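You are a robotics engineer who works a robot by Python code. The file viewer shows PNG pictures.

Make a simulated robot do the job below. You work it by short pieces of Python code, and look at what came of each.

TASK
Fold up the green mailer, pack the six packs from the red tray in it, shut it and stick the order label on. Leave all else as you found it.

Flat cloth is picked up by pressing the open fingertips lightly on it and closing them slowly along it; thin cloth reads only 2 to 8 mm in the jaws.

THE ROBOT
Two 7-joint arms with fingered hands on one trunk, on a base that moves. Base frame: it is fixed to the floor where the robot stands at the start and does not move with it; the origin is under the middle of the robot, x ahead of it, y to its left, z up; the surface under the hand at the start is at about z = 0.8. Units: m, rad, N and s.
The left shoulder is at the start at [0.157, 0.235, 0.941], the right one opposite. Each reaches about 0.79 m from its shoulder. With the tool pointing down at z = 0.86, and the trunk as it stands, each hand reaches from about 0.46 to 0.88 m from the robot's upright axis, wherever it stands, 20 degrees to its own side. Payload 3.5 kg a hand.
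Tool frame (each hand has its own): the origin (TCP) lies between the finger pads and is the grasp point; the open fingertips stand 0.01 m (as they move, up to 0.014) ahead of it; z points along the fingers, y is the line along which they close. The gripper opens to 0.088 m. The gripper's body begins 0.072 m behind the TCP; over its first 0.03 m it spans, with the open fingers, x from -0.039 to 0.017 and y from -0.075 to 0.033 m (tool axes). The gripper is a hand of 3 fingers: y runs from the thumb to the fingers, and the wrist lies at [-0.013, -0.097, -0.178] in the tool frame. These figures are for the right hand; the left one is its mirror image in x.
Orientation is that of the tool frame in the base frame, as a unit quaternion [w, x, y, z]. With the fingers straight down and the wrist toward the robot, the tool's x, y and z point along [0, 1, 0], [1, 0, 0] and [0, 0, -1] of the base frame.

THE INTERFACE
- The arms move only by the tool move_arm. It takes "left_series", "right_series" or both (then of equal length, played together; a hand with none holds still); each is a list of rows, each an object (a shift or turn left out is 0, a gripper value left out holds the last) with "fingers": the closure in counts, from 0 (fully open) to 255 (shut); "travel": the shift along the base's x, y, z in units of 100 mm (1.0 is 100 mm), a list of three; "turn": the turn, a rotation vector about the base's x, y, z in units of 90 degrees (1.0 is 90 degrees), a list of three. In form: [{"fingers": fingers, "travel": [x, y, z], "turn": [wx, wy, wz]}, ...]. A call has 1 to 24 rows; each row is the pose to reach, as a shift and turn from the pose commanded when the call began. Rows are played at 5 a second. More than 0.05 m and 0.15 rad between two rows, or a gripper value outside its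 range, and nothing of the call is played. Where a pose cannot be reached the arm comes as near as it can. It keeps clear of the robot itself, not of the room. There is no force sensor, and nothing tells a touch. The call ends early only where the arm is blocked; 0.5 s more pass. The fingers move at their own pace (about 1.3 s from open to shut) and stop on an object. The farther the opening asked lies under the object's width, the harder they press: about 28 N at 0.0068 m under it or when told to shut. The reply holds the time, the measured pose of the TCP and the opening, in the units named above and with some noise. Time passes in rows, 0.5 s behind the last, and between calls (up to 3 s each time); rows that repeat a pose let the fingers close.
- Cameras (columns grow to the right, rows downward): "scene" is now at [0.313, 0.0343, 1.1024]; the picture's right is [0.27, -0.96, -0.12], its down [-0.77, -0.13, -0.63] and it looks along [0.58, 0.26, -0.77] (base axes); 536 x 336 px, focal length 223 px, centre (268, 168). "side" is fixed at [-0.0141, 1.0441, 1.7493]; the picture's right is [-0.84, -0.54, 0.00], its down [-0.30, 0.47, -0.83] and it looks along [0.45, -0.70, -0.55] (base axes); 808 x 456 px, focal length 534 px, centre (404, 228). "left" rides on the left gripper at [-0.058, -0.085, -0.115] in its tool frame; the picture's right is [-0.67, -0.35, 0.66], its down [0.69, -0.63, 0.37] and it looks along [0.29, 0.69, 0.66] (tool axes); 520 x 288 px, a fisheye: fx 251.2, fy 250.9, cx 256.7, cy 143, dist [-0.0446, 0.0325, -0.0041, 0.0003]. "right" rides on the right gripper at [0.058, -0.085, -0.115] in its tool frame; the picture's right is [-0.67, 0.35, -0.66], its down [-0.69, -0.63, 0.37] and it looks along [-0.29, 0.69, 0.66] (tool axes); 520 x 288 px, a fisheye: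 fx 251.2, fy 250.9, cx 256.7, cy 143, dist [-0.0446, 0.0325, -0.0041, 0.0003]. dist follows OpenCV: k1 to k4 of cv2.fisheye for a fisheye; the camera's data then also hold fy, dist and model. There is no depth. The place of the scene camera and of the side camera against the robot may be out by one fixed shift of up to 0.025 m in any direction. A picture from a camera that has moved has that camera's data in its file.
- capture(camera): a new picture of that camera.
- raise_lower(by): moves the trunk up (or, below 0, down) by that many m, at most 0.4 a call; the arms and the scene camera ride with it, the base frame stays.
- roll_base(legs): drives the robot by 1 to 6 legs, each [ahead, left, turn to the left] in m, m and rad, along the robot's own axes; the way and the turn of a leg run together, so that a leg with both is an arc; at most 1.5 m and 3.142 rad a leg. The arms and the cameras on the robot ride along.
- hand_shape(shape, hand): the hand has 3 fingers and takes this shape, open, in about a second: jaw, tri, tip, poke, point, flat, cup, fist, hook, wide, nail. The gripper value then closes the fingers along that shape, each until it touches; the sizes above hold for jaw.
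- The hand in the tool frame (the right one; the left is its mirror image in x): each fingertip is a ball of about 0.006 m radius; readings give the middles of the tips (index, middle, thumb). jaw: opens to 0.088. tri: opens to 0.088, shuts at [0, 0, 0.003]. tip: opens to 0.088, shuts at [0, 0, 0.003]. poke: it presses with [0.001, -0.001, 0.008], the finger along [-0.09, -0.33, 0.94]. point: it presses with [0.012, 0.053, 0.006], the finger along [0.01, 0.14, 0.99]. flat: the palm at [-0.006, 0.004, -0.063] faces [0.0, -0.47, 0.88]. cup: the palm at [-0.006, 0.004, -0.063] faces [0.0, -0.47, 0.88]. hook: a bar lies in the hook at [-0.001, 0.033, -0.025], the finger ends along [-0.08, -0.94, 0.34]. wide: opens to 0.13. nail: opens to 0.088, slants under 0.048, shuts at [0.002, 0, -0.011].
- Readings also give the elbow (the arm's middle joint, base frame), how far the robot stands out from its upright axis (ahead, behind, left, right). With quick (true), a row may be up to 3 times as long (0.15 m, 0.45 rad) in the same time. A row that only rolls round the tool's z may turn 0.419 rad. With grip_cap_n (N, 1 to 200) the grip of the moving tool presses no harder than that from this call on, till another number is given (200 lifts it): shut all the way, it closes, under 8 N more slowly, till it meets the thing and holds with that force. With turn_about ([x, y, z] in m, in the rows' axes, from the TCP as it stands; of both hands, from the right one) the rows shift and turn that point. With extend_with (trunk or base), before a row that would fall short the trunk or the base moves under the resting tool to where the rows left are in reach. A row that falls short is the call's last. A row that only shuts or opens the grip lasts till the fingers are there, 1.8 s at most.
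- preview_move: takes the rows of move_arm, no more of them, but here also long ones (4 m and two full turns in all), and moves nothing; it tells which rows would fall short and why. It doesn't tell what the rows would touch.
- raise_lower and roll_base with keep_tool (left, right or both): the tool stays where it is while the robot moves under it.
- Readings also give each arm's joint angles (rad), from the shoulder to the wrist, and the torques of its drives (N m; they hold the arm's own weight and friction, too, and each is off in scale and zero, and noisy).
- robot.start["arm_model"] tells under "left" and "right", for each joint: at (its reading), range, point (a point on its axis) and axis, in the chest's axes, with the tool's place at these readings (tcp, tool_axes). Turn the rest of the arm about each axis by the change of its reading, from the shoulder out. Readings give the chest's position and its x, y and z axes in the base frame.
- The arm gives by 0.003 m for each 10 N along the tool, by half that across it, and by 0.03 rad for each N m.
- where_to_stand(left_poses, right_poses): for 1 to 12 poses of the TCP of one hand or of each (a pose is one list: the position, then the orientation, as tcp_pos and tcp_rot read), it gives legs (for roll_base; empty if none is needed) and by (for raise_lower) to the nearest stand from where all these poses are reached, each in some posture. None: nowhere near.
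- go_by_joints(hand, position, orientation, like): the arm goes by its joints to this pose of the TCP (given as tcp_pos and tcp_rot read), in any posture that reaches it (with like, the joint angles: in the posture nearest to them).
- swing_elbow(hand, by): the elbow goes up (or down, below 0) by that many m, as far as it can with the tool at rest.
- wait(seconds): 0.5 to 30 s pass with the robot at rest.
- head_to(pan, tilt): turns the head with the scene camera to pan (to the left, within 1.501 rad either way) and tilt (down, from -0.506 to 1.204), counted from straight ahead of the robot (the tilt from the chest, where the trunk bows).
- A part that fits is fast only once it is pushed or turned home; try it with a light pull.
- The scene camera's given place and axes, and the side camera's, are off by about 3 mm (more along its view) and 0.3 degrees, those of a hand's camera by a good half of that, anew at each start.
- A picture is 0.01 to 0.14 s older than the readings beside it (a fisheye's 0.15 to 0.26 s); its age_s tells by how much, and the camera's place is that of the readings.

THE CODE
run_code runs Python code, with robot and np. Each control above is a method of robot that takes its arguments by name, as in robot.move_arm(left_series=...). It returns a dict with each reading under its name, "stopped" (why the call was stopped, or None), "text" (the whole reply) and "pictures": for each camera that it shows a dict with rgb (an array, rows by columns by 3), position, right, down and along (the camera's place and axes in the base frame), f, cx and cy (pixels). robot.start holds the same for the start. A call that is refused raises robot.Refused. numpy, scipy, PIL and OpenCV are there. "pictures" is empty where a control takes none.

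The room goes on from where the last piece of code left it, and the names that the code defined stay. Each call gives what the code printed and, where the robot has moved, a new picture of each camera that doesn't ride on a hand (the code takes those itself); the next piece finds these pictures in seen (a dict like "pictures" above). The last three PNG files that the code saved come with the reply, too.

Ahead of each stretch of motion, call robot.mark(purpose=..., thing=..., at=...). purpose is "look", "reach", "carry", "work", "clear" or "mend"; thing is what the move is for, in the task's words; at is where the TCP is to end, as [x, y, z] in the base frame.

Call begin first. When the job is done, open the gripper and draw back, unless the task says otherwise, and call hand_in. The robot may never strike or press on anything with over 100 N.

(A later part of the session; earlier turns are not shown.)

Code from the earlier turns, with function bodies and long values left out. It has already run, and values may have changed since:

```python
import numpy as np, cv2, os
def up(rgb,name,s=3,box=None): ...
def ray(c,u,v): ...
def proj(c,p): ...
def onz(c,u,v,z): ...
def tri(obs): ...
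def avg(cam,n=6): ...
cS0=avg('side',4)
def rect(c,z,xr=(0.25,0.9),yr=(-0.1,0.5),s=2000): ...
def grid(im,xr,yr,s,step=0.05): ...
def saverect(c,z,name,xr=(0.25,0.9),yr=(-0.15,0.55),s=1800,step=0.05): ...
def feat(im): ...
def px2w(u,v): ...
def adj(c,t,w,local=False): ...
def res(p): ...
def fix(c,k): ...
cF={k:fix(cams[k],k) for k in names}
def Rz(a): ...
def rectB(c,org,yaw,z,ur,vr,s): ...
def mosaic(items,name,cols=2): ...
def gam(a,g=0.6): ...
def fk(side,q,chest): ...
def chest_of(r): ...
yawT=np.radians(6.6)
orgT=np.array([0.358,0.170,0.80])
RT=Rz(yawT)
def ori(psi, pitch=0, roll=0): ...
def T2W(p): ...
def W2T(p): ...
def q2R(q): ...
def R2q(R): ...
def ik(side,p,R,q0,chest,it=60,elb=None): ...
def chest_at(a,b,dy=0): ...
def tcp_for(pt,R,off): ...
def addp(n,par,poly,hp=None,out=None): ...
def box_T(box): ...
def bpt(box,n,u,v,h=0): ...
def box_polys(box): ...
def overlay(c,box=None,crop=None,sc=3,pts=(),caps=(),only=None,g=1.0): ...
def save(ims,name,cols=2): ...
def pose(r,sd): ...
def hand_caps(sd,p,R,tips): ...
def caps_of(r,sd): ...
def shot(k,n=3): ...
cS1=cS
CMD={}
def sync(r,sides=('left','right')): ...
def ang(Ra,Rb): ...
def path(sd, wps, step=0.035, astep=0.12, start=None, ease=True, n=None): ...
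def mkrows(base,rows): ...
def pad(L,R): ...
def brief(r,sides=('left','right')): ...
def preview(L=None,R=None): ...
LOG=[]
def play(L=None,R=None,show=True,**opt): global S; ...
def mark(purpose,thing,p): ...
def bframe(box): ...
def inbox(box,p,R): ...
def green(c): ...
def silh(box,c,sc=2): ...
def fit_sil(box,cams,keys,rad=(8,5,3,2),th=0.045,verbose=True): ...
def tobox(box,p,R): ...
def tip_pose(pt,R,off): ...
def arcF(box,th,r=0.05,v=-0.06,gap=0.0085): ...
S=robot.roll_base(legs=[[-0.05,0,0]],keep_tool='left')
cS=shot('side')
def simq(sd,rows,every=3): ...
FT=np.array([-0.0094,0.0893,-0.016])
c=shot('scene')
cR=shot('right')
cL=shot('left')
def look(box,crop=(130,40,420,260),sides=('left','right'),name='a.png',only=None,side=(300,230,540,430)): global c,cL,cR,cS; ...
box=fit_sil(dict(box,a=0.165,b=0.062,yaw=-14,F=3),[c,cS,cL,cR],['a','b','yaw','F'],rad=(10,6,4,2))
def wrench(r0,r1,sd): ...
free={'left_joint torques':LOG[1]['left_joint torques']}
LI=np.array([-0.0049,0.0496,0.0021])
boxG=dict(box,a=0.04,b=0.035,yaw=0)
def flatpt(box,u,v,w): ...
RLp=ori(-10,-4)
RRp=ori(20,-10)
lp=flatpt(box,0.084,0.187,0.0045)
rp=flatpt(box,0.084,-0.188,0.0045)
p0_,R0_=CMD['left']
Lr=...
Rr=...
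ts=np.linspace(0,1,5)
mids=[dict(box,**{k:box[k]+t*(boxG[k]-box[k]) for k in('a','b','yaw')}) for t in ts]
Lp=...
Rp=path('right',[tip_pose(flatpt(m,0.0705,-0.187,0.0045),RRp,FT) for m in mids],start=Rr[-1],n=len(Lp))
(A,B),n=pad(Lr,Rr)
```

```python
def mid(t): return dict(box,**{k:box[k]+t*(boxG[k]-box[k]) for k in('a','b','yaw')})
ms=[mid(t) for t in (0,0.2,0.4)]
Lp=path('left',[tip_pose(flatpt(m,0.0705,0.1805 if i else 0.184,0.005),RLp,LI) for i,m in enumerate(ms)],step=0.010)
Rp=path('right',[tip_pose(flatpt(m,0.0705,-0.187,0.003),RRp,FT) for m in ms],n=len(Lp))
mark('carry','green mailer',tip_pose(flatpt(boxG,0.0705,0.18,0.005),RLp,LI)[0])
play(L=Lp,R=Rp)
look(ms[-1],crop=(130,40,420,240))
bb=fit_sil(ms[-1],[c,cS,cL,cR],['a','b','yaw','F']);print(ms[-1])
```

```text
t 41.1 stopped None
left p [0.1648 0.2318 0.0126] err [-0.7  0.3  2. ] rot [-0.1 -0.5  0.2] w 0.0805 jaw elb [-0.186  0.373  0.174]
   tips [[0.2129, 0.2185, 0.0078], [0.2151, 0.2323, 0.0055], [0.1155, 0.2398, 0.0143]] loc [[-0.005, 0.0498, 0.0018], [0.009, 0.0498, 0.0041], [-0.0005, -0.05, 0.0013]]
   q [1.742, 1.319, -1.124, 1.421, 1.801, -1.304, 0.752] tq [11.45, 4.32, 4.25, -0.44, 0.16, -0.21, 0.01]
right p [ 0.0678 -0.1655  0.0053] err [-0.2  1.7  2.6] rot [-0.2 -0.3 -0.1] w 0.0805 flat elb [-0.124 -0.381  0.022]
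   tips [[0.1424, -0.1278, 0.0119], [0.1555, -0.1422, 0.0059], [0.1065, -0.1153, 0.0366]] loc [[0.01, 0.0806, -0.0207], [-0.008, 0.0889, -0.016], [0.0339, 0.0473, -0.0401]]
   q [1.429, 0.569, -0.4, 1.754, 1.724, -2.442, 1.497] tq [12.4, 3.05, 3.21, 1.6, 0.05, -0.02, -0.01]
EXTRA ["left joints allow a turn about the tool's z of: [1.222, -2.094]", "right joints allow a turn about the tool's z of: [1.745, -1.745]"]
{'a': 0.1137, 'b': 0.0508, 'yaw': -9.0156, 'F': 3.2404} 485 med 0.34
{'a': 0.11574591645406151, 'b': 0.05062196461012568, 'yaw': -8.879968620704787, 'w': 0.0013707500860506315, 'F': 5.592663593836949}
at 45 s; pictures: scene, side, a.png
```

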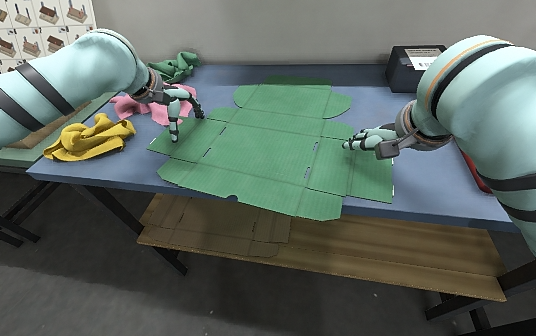

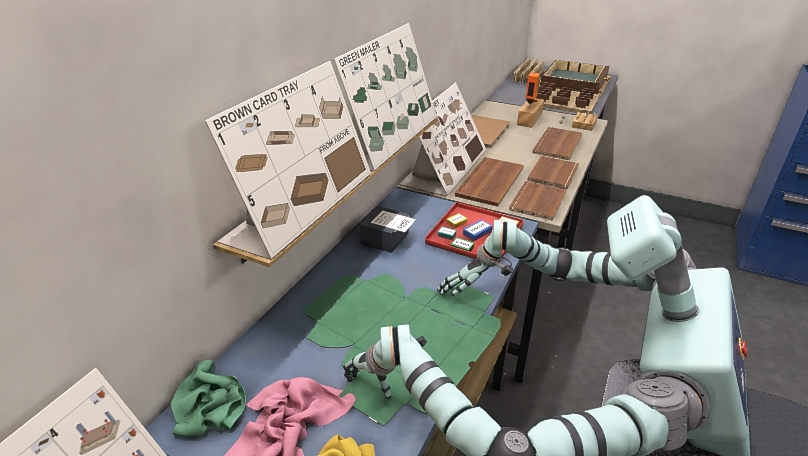

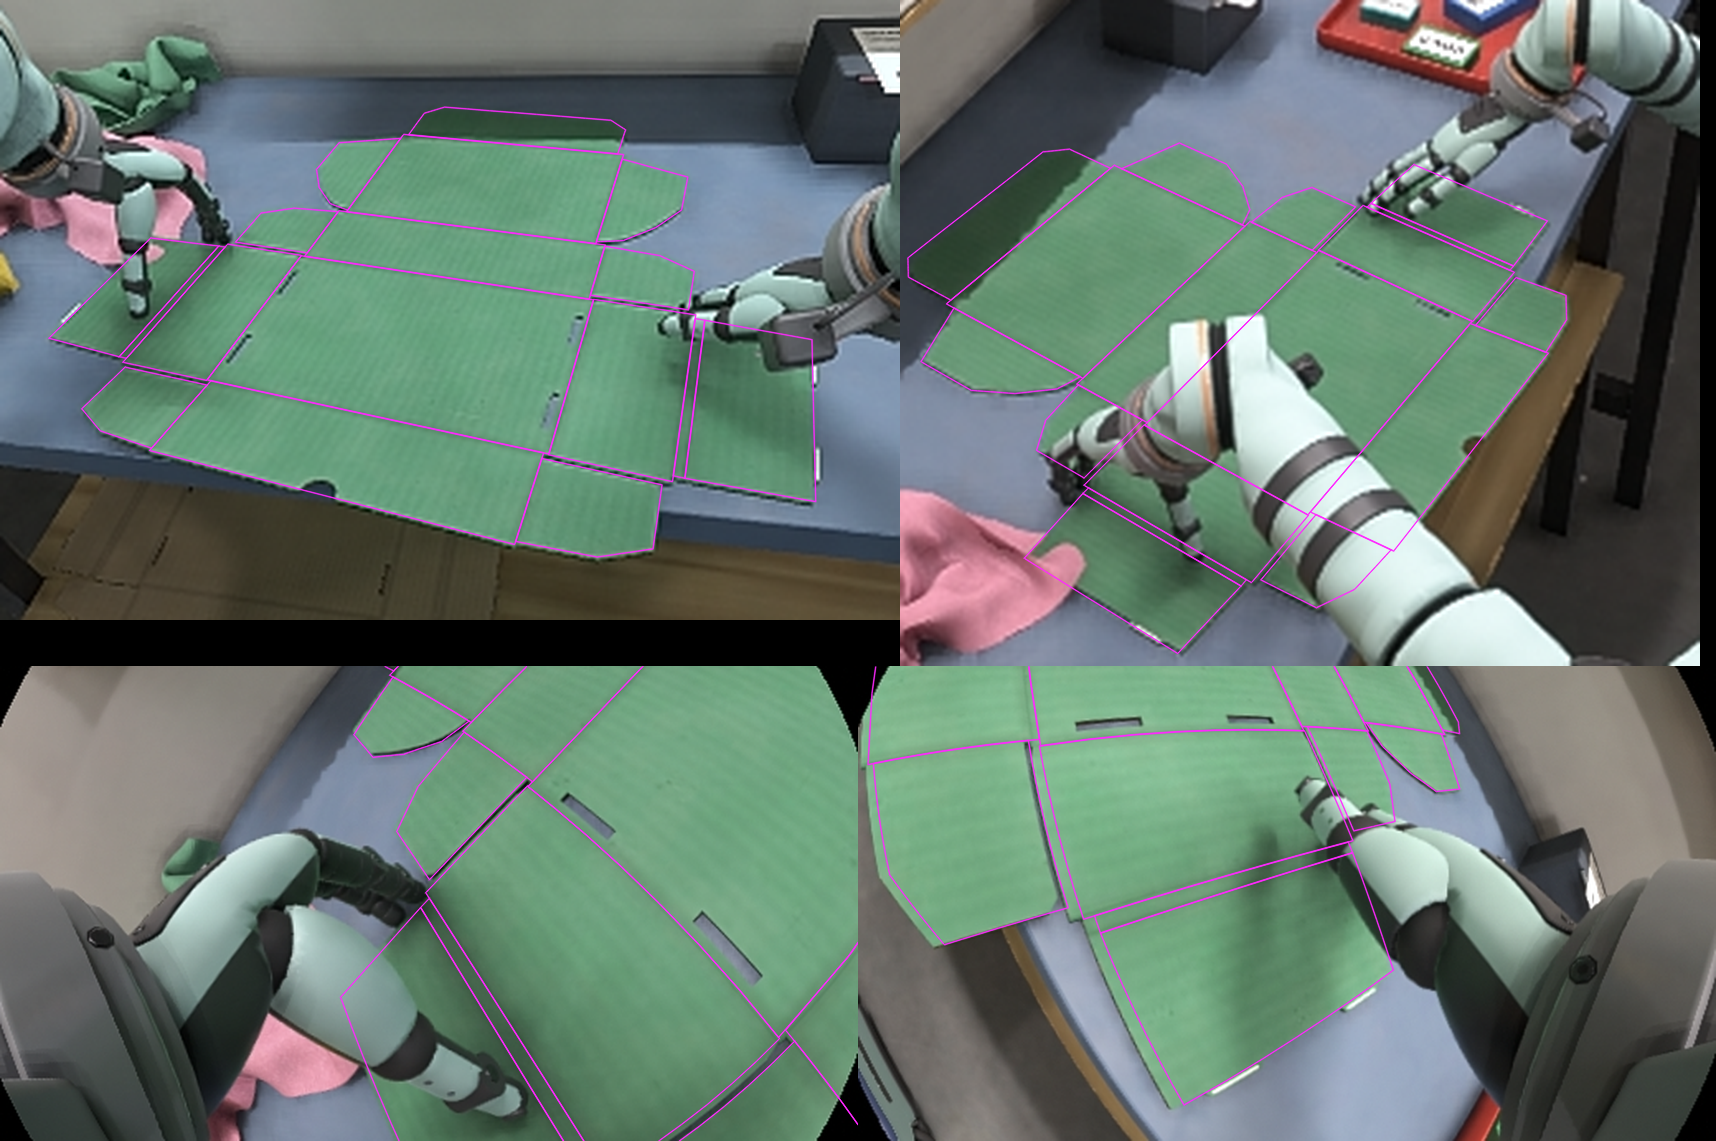

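```python
box=bb
ur=(0.05,0.45);vr=(0.15,0.62)
ims=[grid(rectB(cc,orgT[:2],yawT,0.805,ur,vr,1700),ur,vr,1700,0.05) for cc in (cS1,cS)]
ims+=[overlay(cS,None,(290,365,390,435),8),overlay(c,None,(100,75,210,152),7.3)]
save(ims,'a.png')
def pinkc(cc):
    im=rectB(cc,orgT[:2],yawT,0.81,ur,(0.15,0.62),1000).astype(int);m=(im[...,0]>im[...,1]+30)&(im[...,2]>im[...,1]+5)
    i,j=np.nonzero(m);return ur[1]-i.mean()/1000,0.62-j.mean()/1000,m.sum()
print(pinkc(cS0 if 0 else cF['side']),pinkc(cS))
```

```text
(np.float64(0.2984353471402511), np.float64(0.3778262331437565), np.int64(27957)) (np.float64(0.2778356883459888), np.float64(0.37206863651370087), np.int64(30290))
at 45 s; pictures: a.png
```

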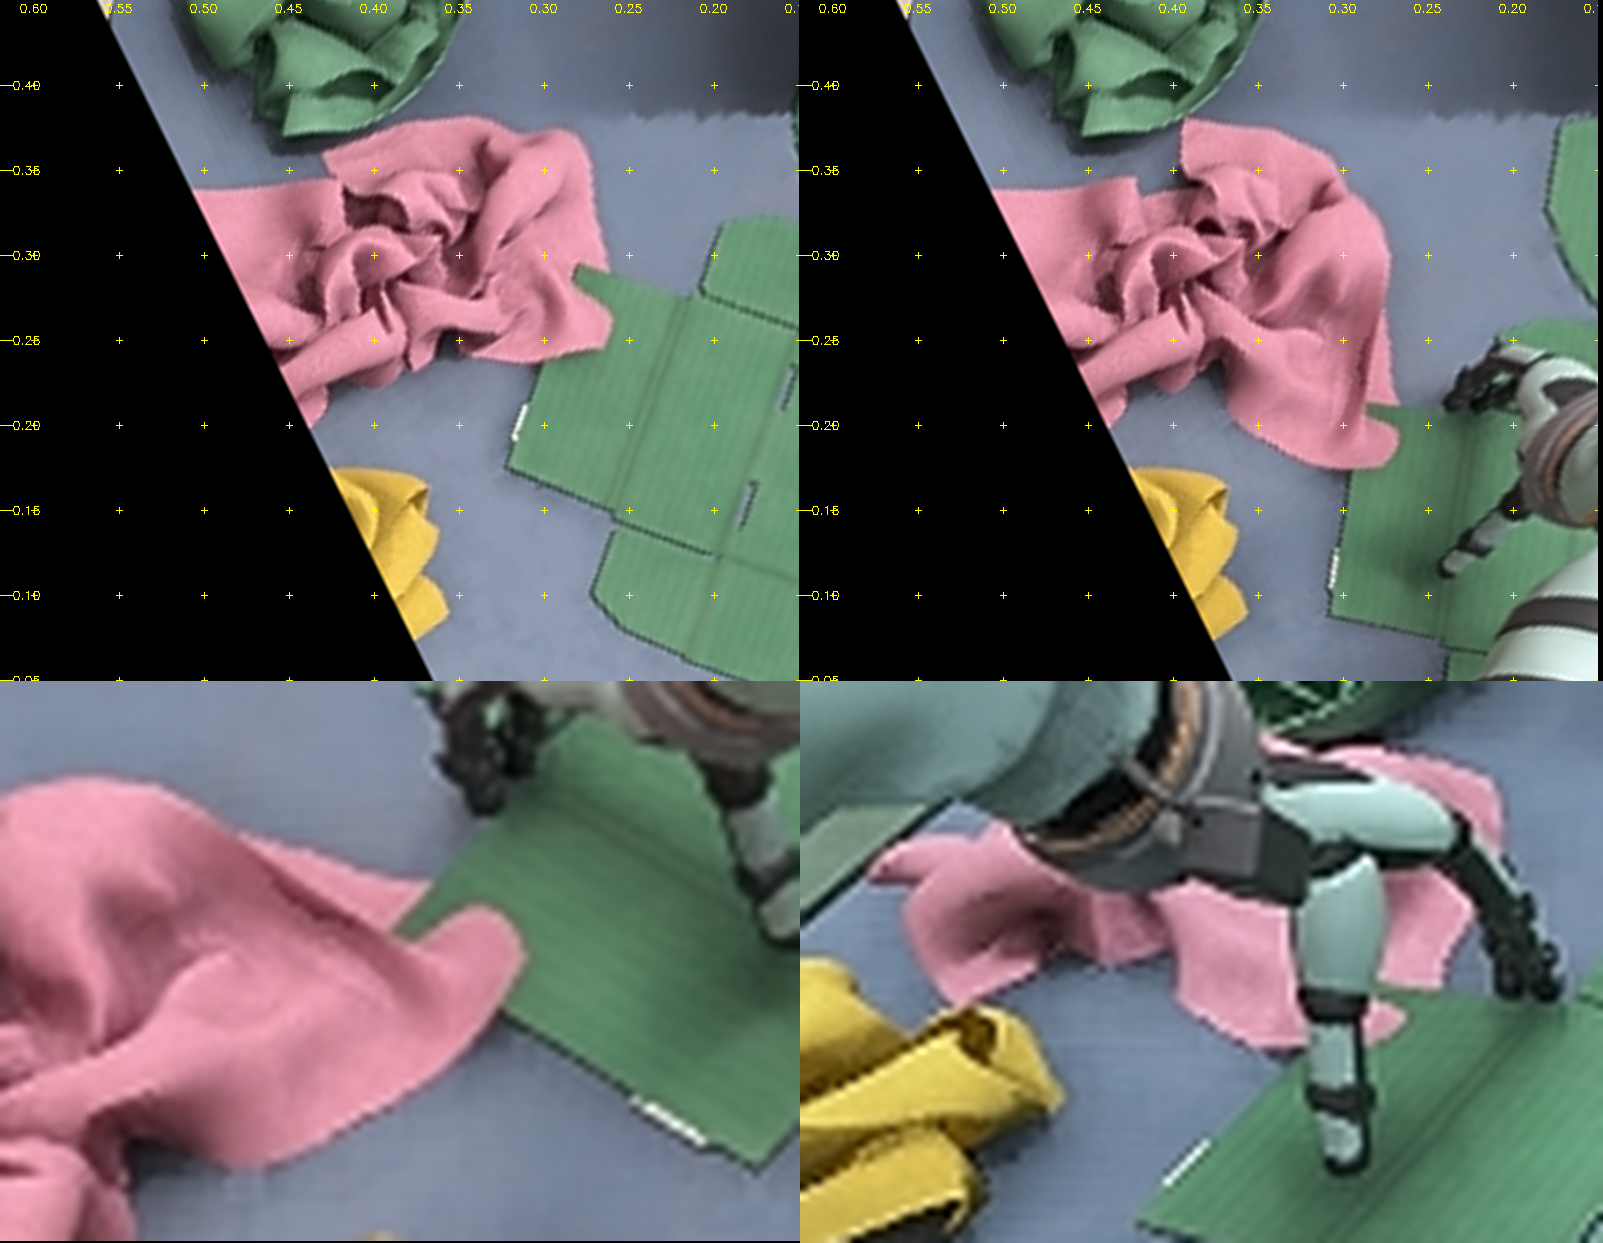

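```python
Rc=ori(5,2)
pc=np.array([0.222,0.327,0.0115])
p0_,R0_=CMD['left']
Lr=path('left',[(p0_+[0.006,0.004,0.022],R0_,0,0.012),(pc+[-0.01,-0.025,0.04],Rc,100),(pc+[0,0,0.018],Rc,110,0.02),(pc,Rc,110,0.006)])
X=Lr+[(np.array([0.232,0.36,0.016]),ori(8,10),255),(np.array([0.265,0.35,0.02]),ori(10,18),255)]
preview(L=X)
mark('mend','pink cloth caught on the mailer',pc)
play(L=Lr)
look(box,crop=(60,50,260,180),sides=('left',),side=(260,320,420,440))
```

```text
PREVIEW 13 every row is in reach
left fingertips at the last pose, as now bent (base frame): [[0.628, 0.556, 0.836], [0.624, 0.57, 0.834], [0.535, 0.534, 0.806]]
t 50.2 stopped None
left p [0.2212 0.3272 0.013 ] err [-0.8  0.2  1.5] rot [ 0.  -0.  -0.1] w 0.051 jaw elb [-0.173  0.363  0.16 ]
   tips [[0.2532, 0.3253, 0.0106], [0.2516, 0.3386, 0.011], [0.1903, 0.3244, 0.0091]] loc [[-0.0047, 0.0316, 0.0035], [0.0087, 0.0312, 0.0031], [-0.0002, -0.0311, 0.0028]]
   q [1.719, 1.251, -1.087, 1.063, 1.684, -1.196, 0.679] tq [13.05, 6.09, 4.69, 0.03, -0.14, 0.27, 0.06]
EXTRA ["left joints allow a turn about the tool's z of: [0.698, -1.396]"]
at 50 s; pictures: scene, side, a.png
```

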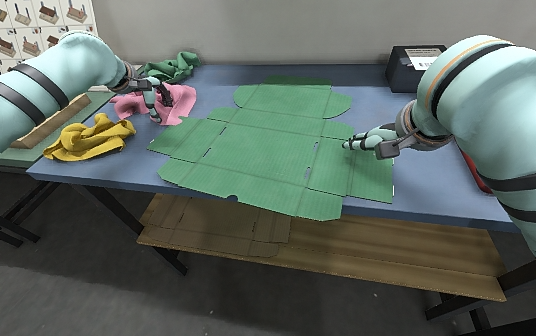

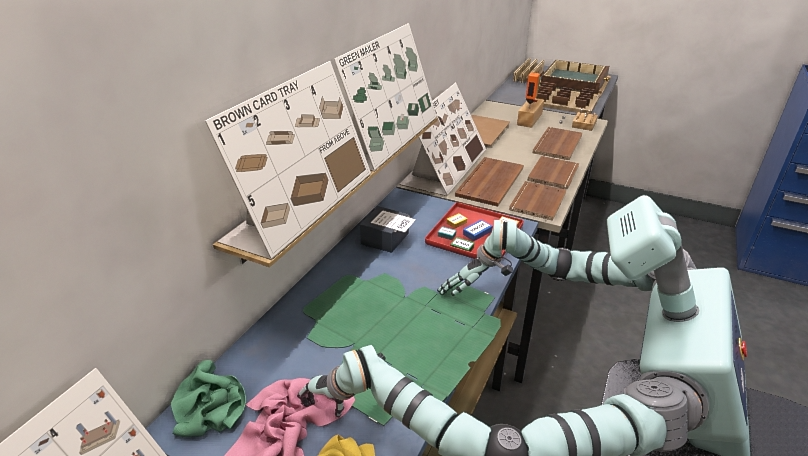

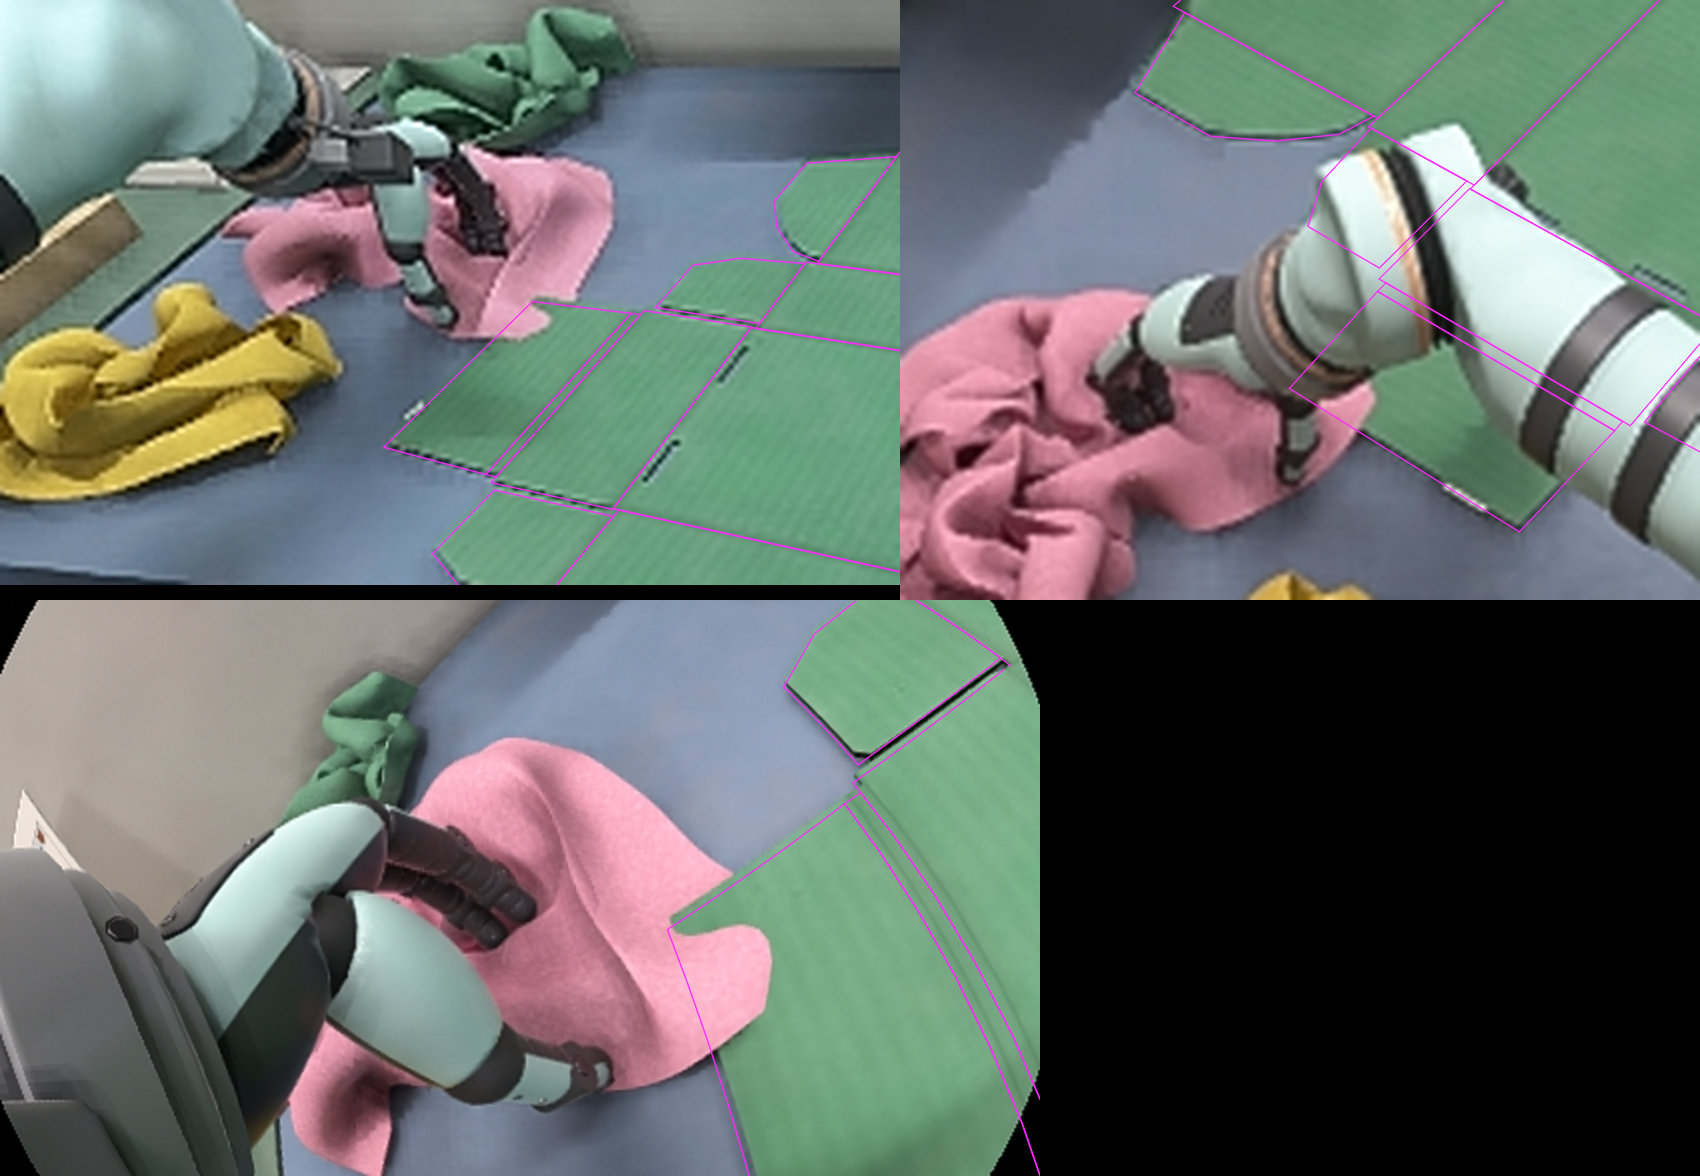

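```python
p1=pc+[0,0,-0.001]
Lr=[(p1,Rc,f) for f in (130,152,174,196,218,240,255)]
Lr+=path('left',[(np.array([0.225,0.345,0.014]),ori(6,4),255),(np.array([0.234,0.372,0.016]),ori(8,8),255)],step=0.007,start=Lr[-1])
mark('mend','pink cloth caught on the mailer',Lr[-1][0])
play(L=Lr,grip_cap_n=12)
look(box,crop=(60,50,260,180),sides=('left',),side=(260,320,420,440))
```

```text
t 54.6 stopped None
left p [0.2341 0.3711 0.0178] err [ 0.1 -0.9  1.8] rot [-0.1  0.2 -0. ] w 0.0 jaw elb [-0.182  0.368  0.165]
   tips [[0.2358, 0.3669, 0.0149], [0.236, 0.3809, 0.0137], [0.2247, 0.3717, 0.0119]] loc [[-0.0043, 0.0007, 0.003], [0.0095, 0.0027, 0.0045], [0.002, -0.0099, 0.0046]]
   q [1.693, 1.279, -1.096, 0.997, 1.635, -1.042, 0.606] tq [14.17, 6.43, 4.78, 0.15, -0.06, 0.3, 0.08]
EXTRA ["left joints allow a turn about the tool's z of: [0.524, -1.222]"]
at 55 s; pictures: scene, side, a.png
```

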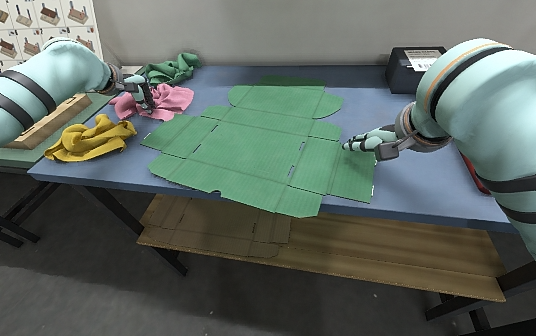

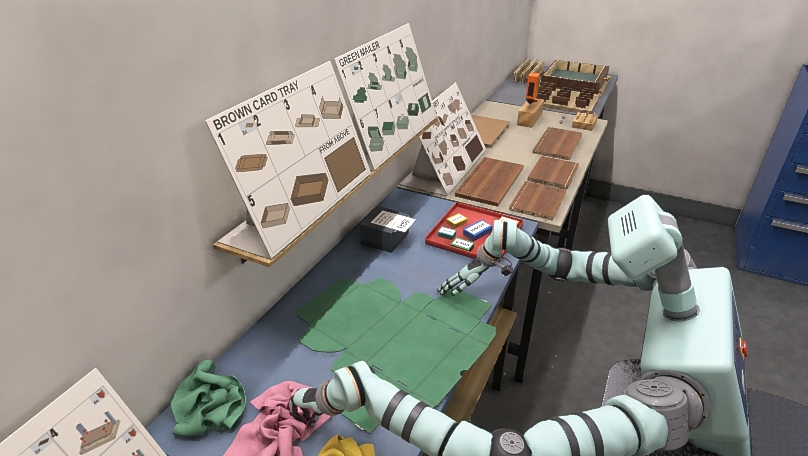

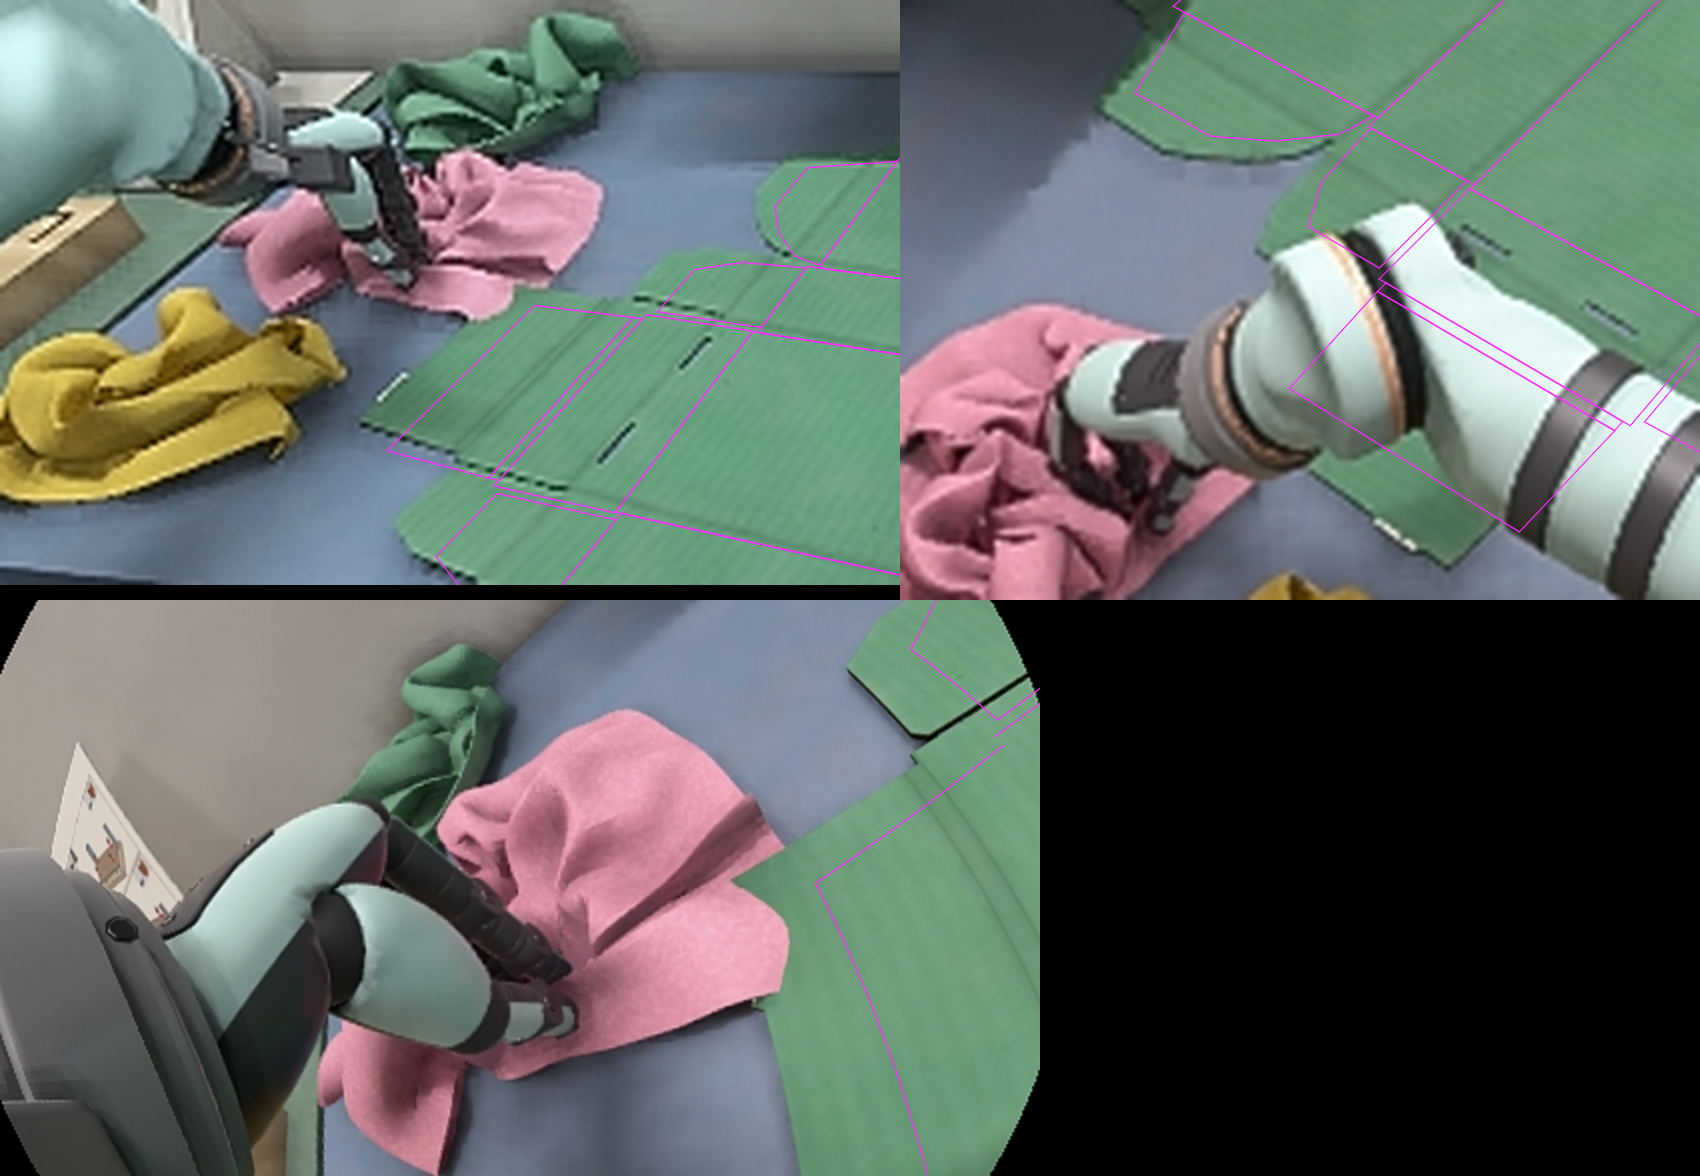

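```python
box=fit_sil(dict(box,a=0.117,b=0.083,yaw=-10.5),[c,cS,cL,cR],['a','b','yaw'],rad=(10,6,4,2))
t0=CMD['right'][0]+CMD['right'][1]@FT;print(t0,tobox(box,t0,np.eye(3))[0])
t1=flatpt(box,0.042,-0.212,0.003)
Rr=path('right',[tip_pose(t0+[-0.002,0,0.013],RRp,FT),tip_pose(t1+[0.003,0,0.014],RRp,FT),tip_pose(t1,RRp,FT)+(0,0.006)],step=0.012)
Lr=[(*CMD['left'],255)]*len(Rr)+path('left',[(np.array([0.240,0.400,0.019]),ori(10,10),255)],step=0.006)
mark('mend','pink cloth caught on the mailer',Lr[-1][0])
play(L=Lr,R=Rr)
look(box,crop=(60,50,260,180),sides=('left',),side=(260,320,420,440))
```

```text
{'a': 0.1206, 'b': 0.0791, 'yaw': -11.6032} 476 med 0.3
[ 0.1565 -0.145   0.003 ] [ 0.0803 -0.2123  0.0016]
t 57.9 stopped None
left p [0.2393 0.3986 0.0215] err [-0.7 -1.4  2.5] rot [-0.1  0.1  0. ] w 0.0 jaw elb [-0.177  0.369  0.16 ]
   tips [[0.2416, 0.394, 0.0186], [0.241, 0.4086, 0.0175], [0.2301, 0.399, 0.0153]] loc [[-0.005, 0.0009, 0.0031], [0.0095, 0.0027, 0.0045], [0.002, -0.0099, 0.0046]]
   q [1.686, 1.271, -1.072, 0.906, 1.63, -0.998, 0.536] tq [12.95, 7.18, 4.44, -1.01, -0.51, 0.31, -0.08]
right p [ 0.0276 -0.1584  0.005 ] err [-3.1  0.8  2.3] rot [-0.2 -0.4  0.1] w 0.0805 flat elb [-0.127 -0.412  0.038]
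   tips [[0.102, -0.1205, 0.0118], [0.1165, -0.1343, 0.0064], [0.066, -0.1081, 0.0364]] loc [[0.01, 0.0806, -0.0207], [-0.0079, 0.0903, -0.0167], [0.0339, 0.0473, -0.0401]]
   q [1.447, 0.682, -0.52, 1.918, 1.829, -2.395, 1.66] tq [10.8, 3.27, 3.59, 0.85, 0.07, -0.17, 0.05]
EXTRA ["left joints allow a turn about the tool's z of: [0.524, -1.222]", "right joints allow a turn about the tool's z of: [1.745, -1.745]"]
at 58 s; pictures: scene, side, a.png
```

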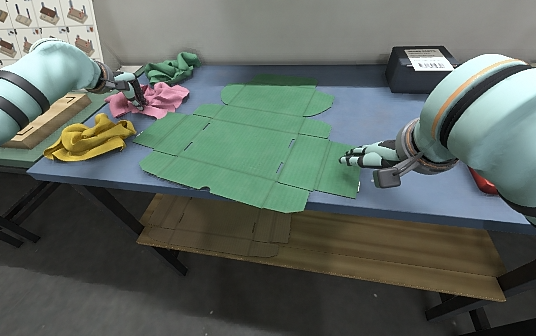

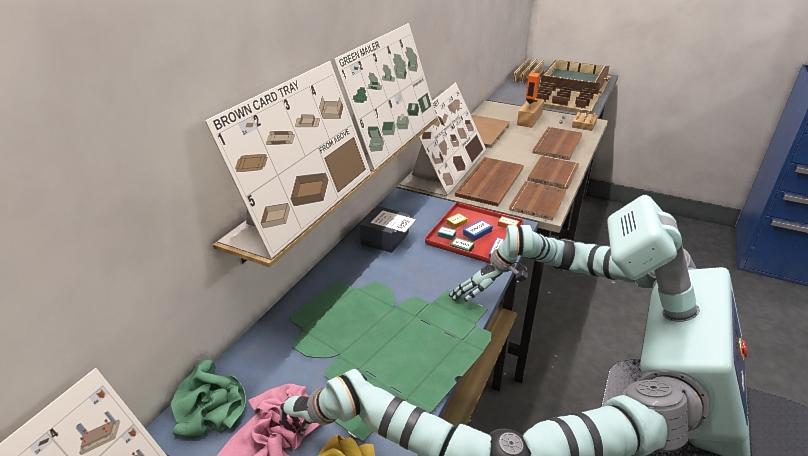

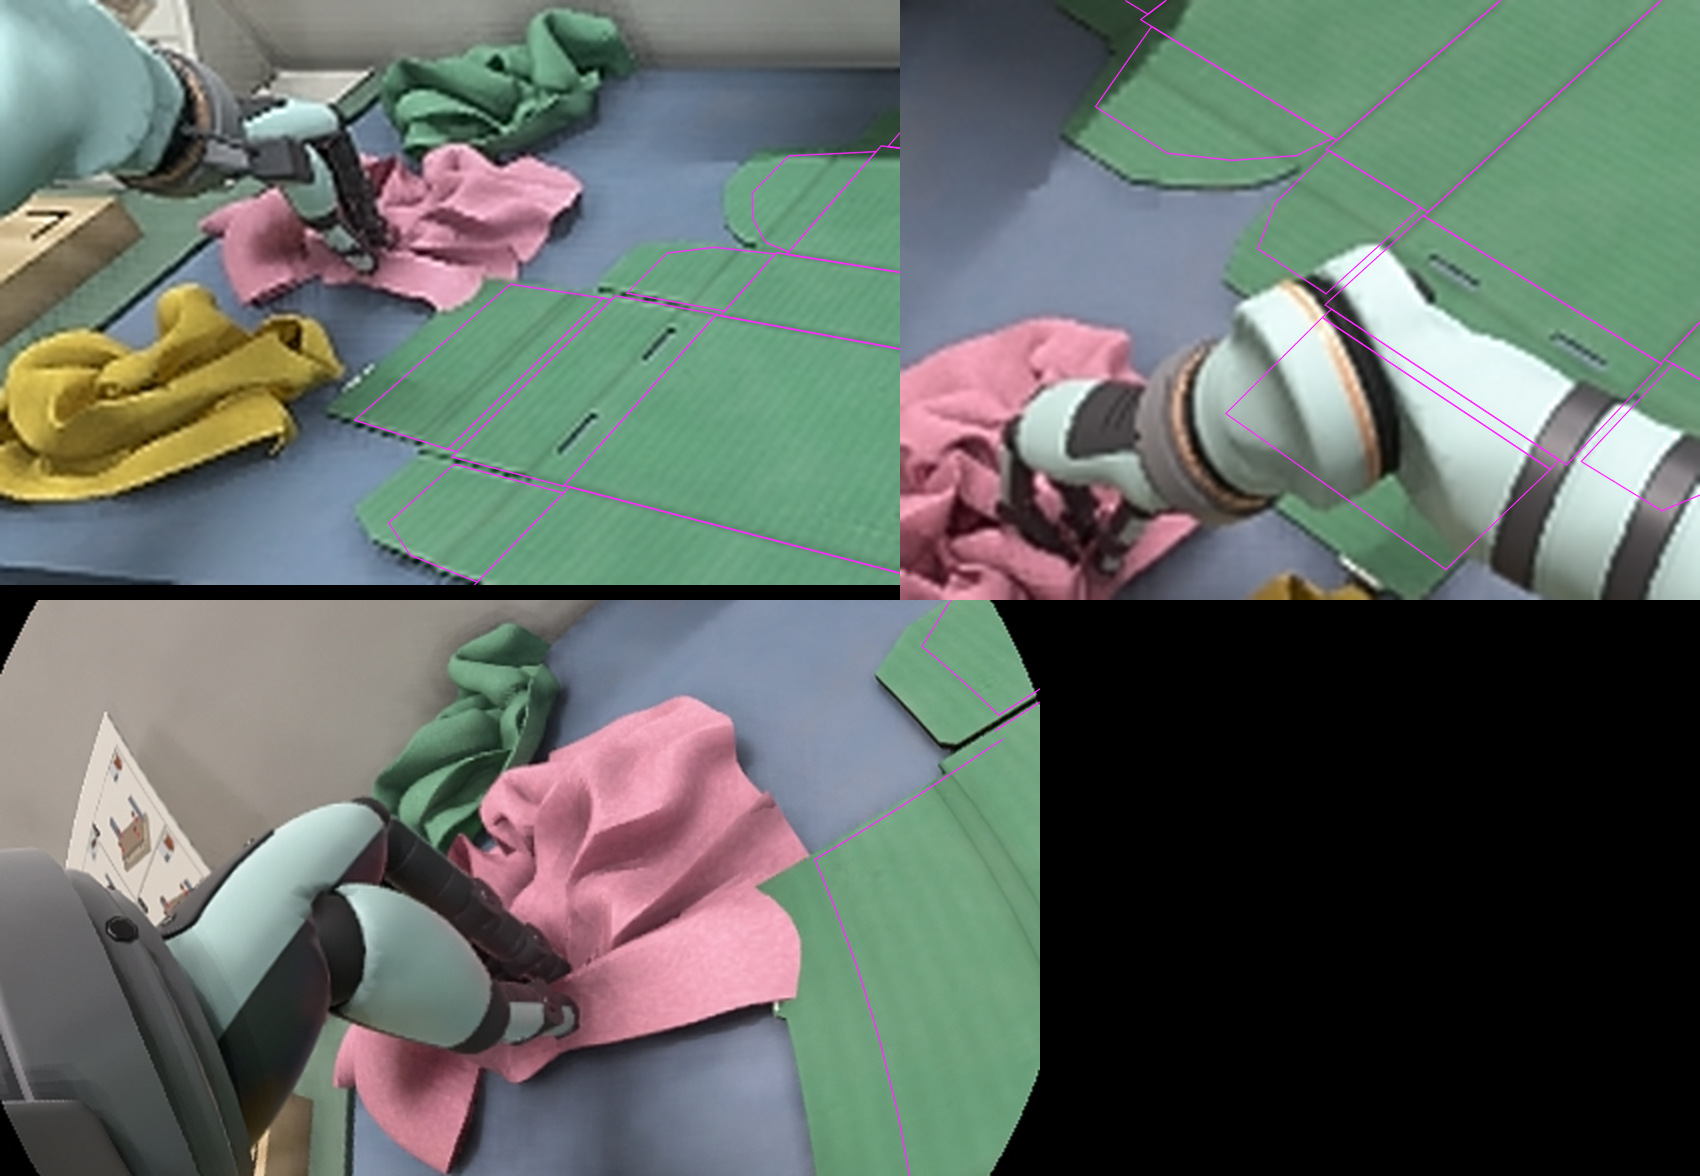

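```python
box=fit_sil(dict(box,a=0.122,b=0.102,yaw=-12),[c,cS,cL,cR],['a','b','yaw'],rad=(10,6,4,2))
t0=CMD['right'][0]+CMD['right'][1]@FT
RRq=ori(30,-25,-10)
print((RRq@np.array([0.01,0.0806,-0.0207])-RRq@FT))
t1=flatpt(box,0.04,-0.17,-0.004)
Rr=path('right',[tip_pose(t0+[0,0.003,0.016],RRp,FT),tip_pose(t1+[0,-0.003,0.024],RRq,FT),tip_pose(t1,RRq,FT)+(0,0.006)],step=0.02)
Lr=path('left',[(np.array([0.266,0.420,0.024]),ori(15,24),255)],step=0.006,astep=0.05)
preview(L=Lr,R=Rr)
mark('mend','pink cloth caught on the mailer',Lr[-1][0])
play(R=Rr)
play(L=Lr,grip_cap_n=25);brief(S,['right'])
look(box,crop=(60,50,260,180),sides=('left',),side=(260,320,420,440))
```

```text
{'a': 0.1257, 'b': 0.1016, 'yaw': -11.473} 472 med 0.3
[-0.0154  0.0148  0.0044]
PREVIEW 9 every row is in reach
left fingertips at the last pose, as now bent (base frame): [[0.577, 0.613, 0.824], [0.574, 0.627, 0.823], [0.565, 0.616, 0.819]]
right fingertips at the last pose, as now bent (base frame): [[0.478, 0.126, 0.802], [0.495, 0.114, 0.798], [0.443, 0.136, 0.828]]
t 60.2 stopped None
right p [ 0.0456 -0.1036  0.0241] err [-2.9  1.6  6.8] rot [ 0.4 -1.8  0. ] w 0.0805 flat elb [-0.091 -0.342  0.123]
   tips [[0.1133, -0.0563, 0.0098], [0.1296, -0.0733, 0.006], [0.0789, -0.0424, 0.0359]] loc [[0.01, 0.0806, -0.0207], [-0.0117, 0.089, -0.0157], [0.0339, 0.0473, -0.0401]]
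   q [1.819, 0.562, -0.857, 1.508, 2.026, -2.416, 1.548] tq [7.52, 2.7, 1.19, -0.78, 0.4, 0.32, -0.04]
EXTRA ["right joints allow a turn about the tool's z of: [1.396, -1.396]"]
t 62.4 stopped None
left p [0.2651 0.4175 0.0267] err [-0.9 -2.5  2.7] rot [-0.2 -0.2  0.2] w 0.0 jaw elb [-0.185  0.376  0.15 ]
   tips [[0.2685, 0.4132, 0.0243], [0.2675, 0.4289, 0.023], [0.2581, 0.4162, 0.0186]] loc [[-0.005, 0.0009, 0.0031], [0.0104, 0.0033, 0.0055], [0.0006, -0.0098, 0.0045]]
   q [1.618, 1.293, -1.089, 0.977, 1.25, -0.698, 0.782] tq [13.29, 9.23, 4.38, -2.02, -0.88, 0.02, -0.11]
EXTRA ["left joints allow a turn about the tool's z of: [0.0, -1.222]"]
t 62.4 stopped None
right p [ 0.0465 -0.1019  0.0216] err [-2.   3.3  4.3] rot [ 0.6 -1.4  0.4] w 0.0805 flat elb [-0.093 -0.339  0.122]
   tips [[0.1138, -0.0557, 0.0067], [0.1309, -0.0617, 0.0047], [0.0795, -0.0405, 0.0333]] loc [[0.0088, 0.0801, -0.0199], [-0.0044, 0.0927, -0.0206], [0.0339, 0.0473, -0.0401]]
   q [1.817, 0.559, -0.852, 1.503, 2.026, -2.414, 1.538] tq [8.85, 4.53, 2.04, -0.22, 0.47, -0.4, 0.04]
EXTRA ["left joints allow a turn about the tool's z of: [0.0, -1.222]"]
at 62 s; pictures: scene, side, a.png
```

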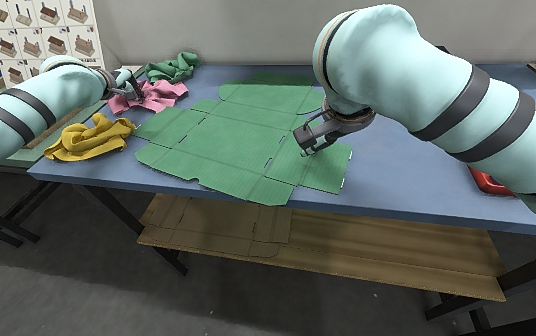

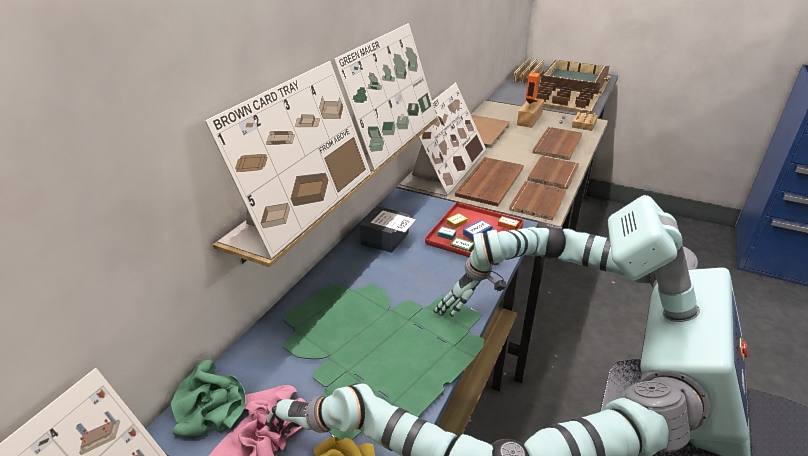

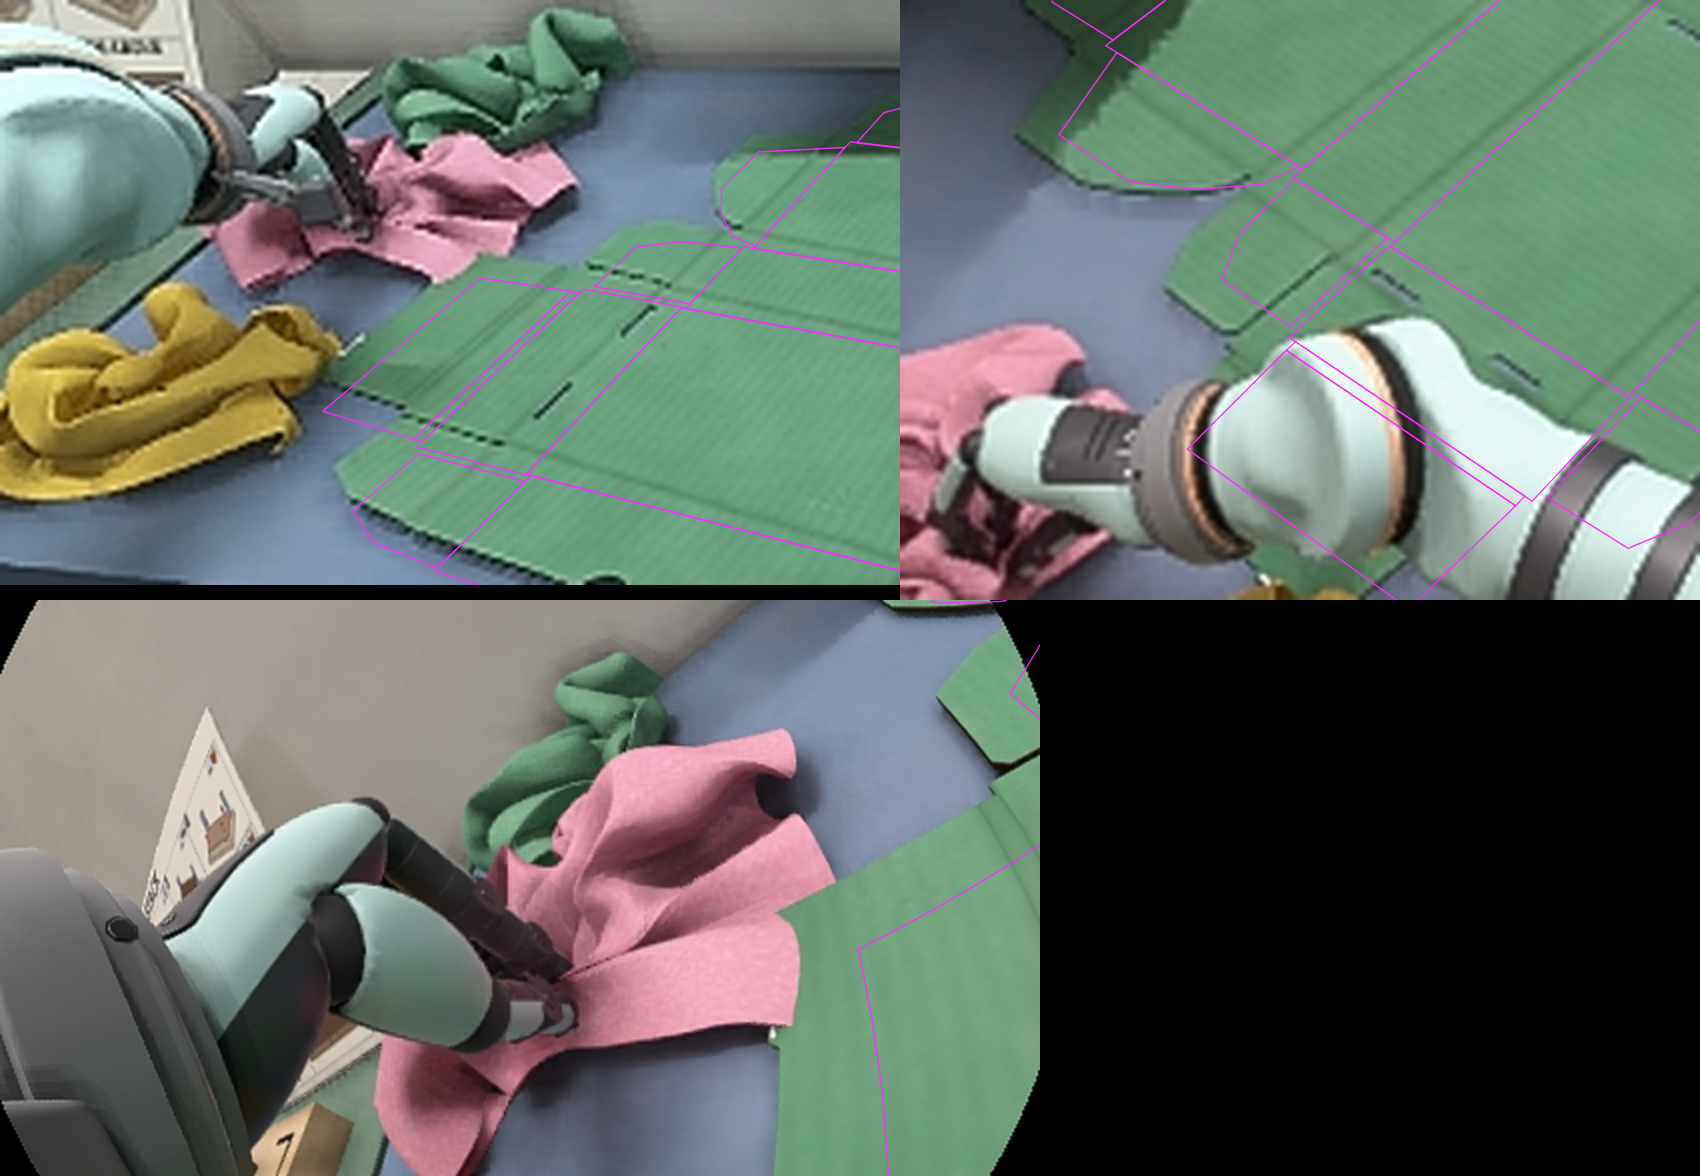

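```python
box=fit_sil(dict(box,a=0.145,b=0.116,yaw=-15),[c,cS,cL,cR],['a','b','yaw'],rad=(10,6,4,2))
cL=shot('left',8);c=shot('scene',8)
save([overlay(cL,None,(340,120,440,240),8,g=0.8),overlay(c,None,(135,90,195,130),14),overlay(cR,None,None,2),overlay(cL,box,(300,60,520,288),2.5)],'a.png')
print(pinkc(cS),bpt(box,'Il',0.063,0.25))
```

```text
{'a': 0.1403, 'b': 0.1242, 'yaw': -14.2331} 447 med 0.29
(np.float64(0.3212895882818686), np.float64(0.42086130905252045), np.int64(15156)) [0.2629 0.3511 0.0014]
at 62 s; pictures: a.png
```

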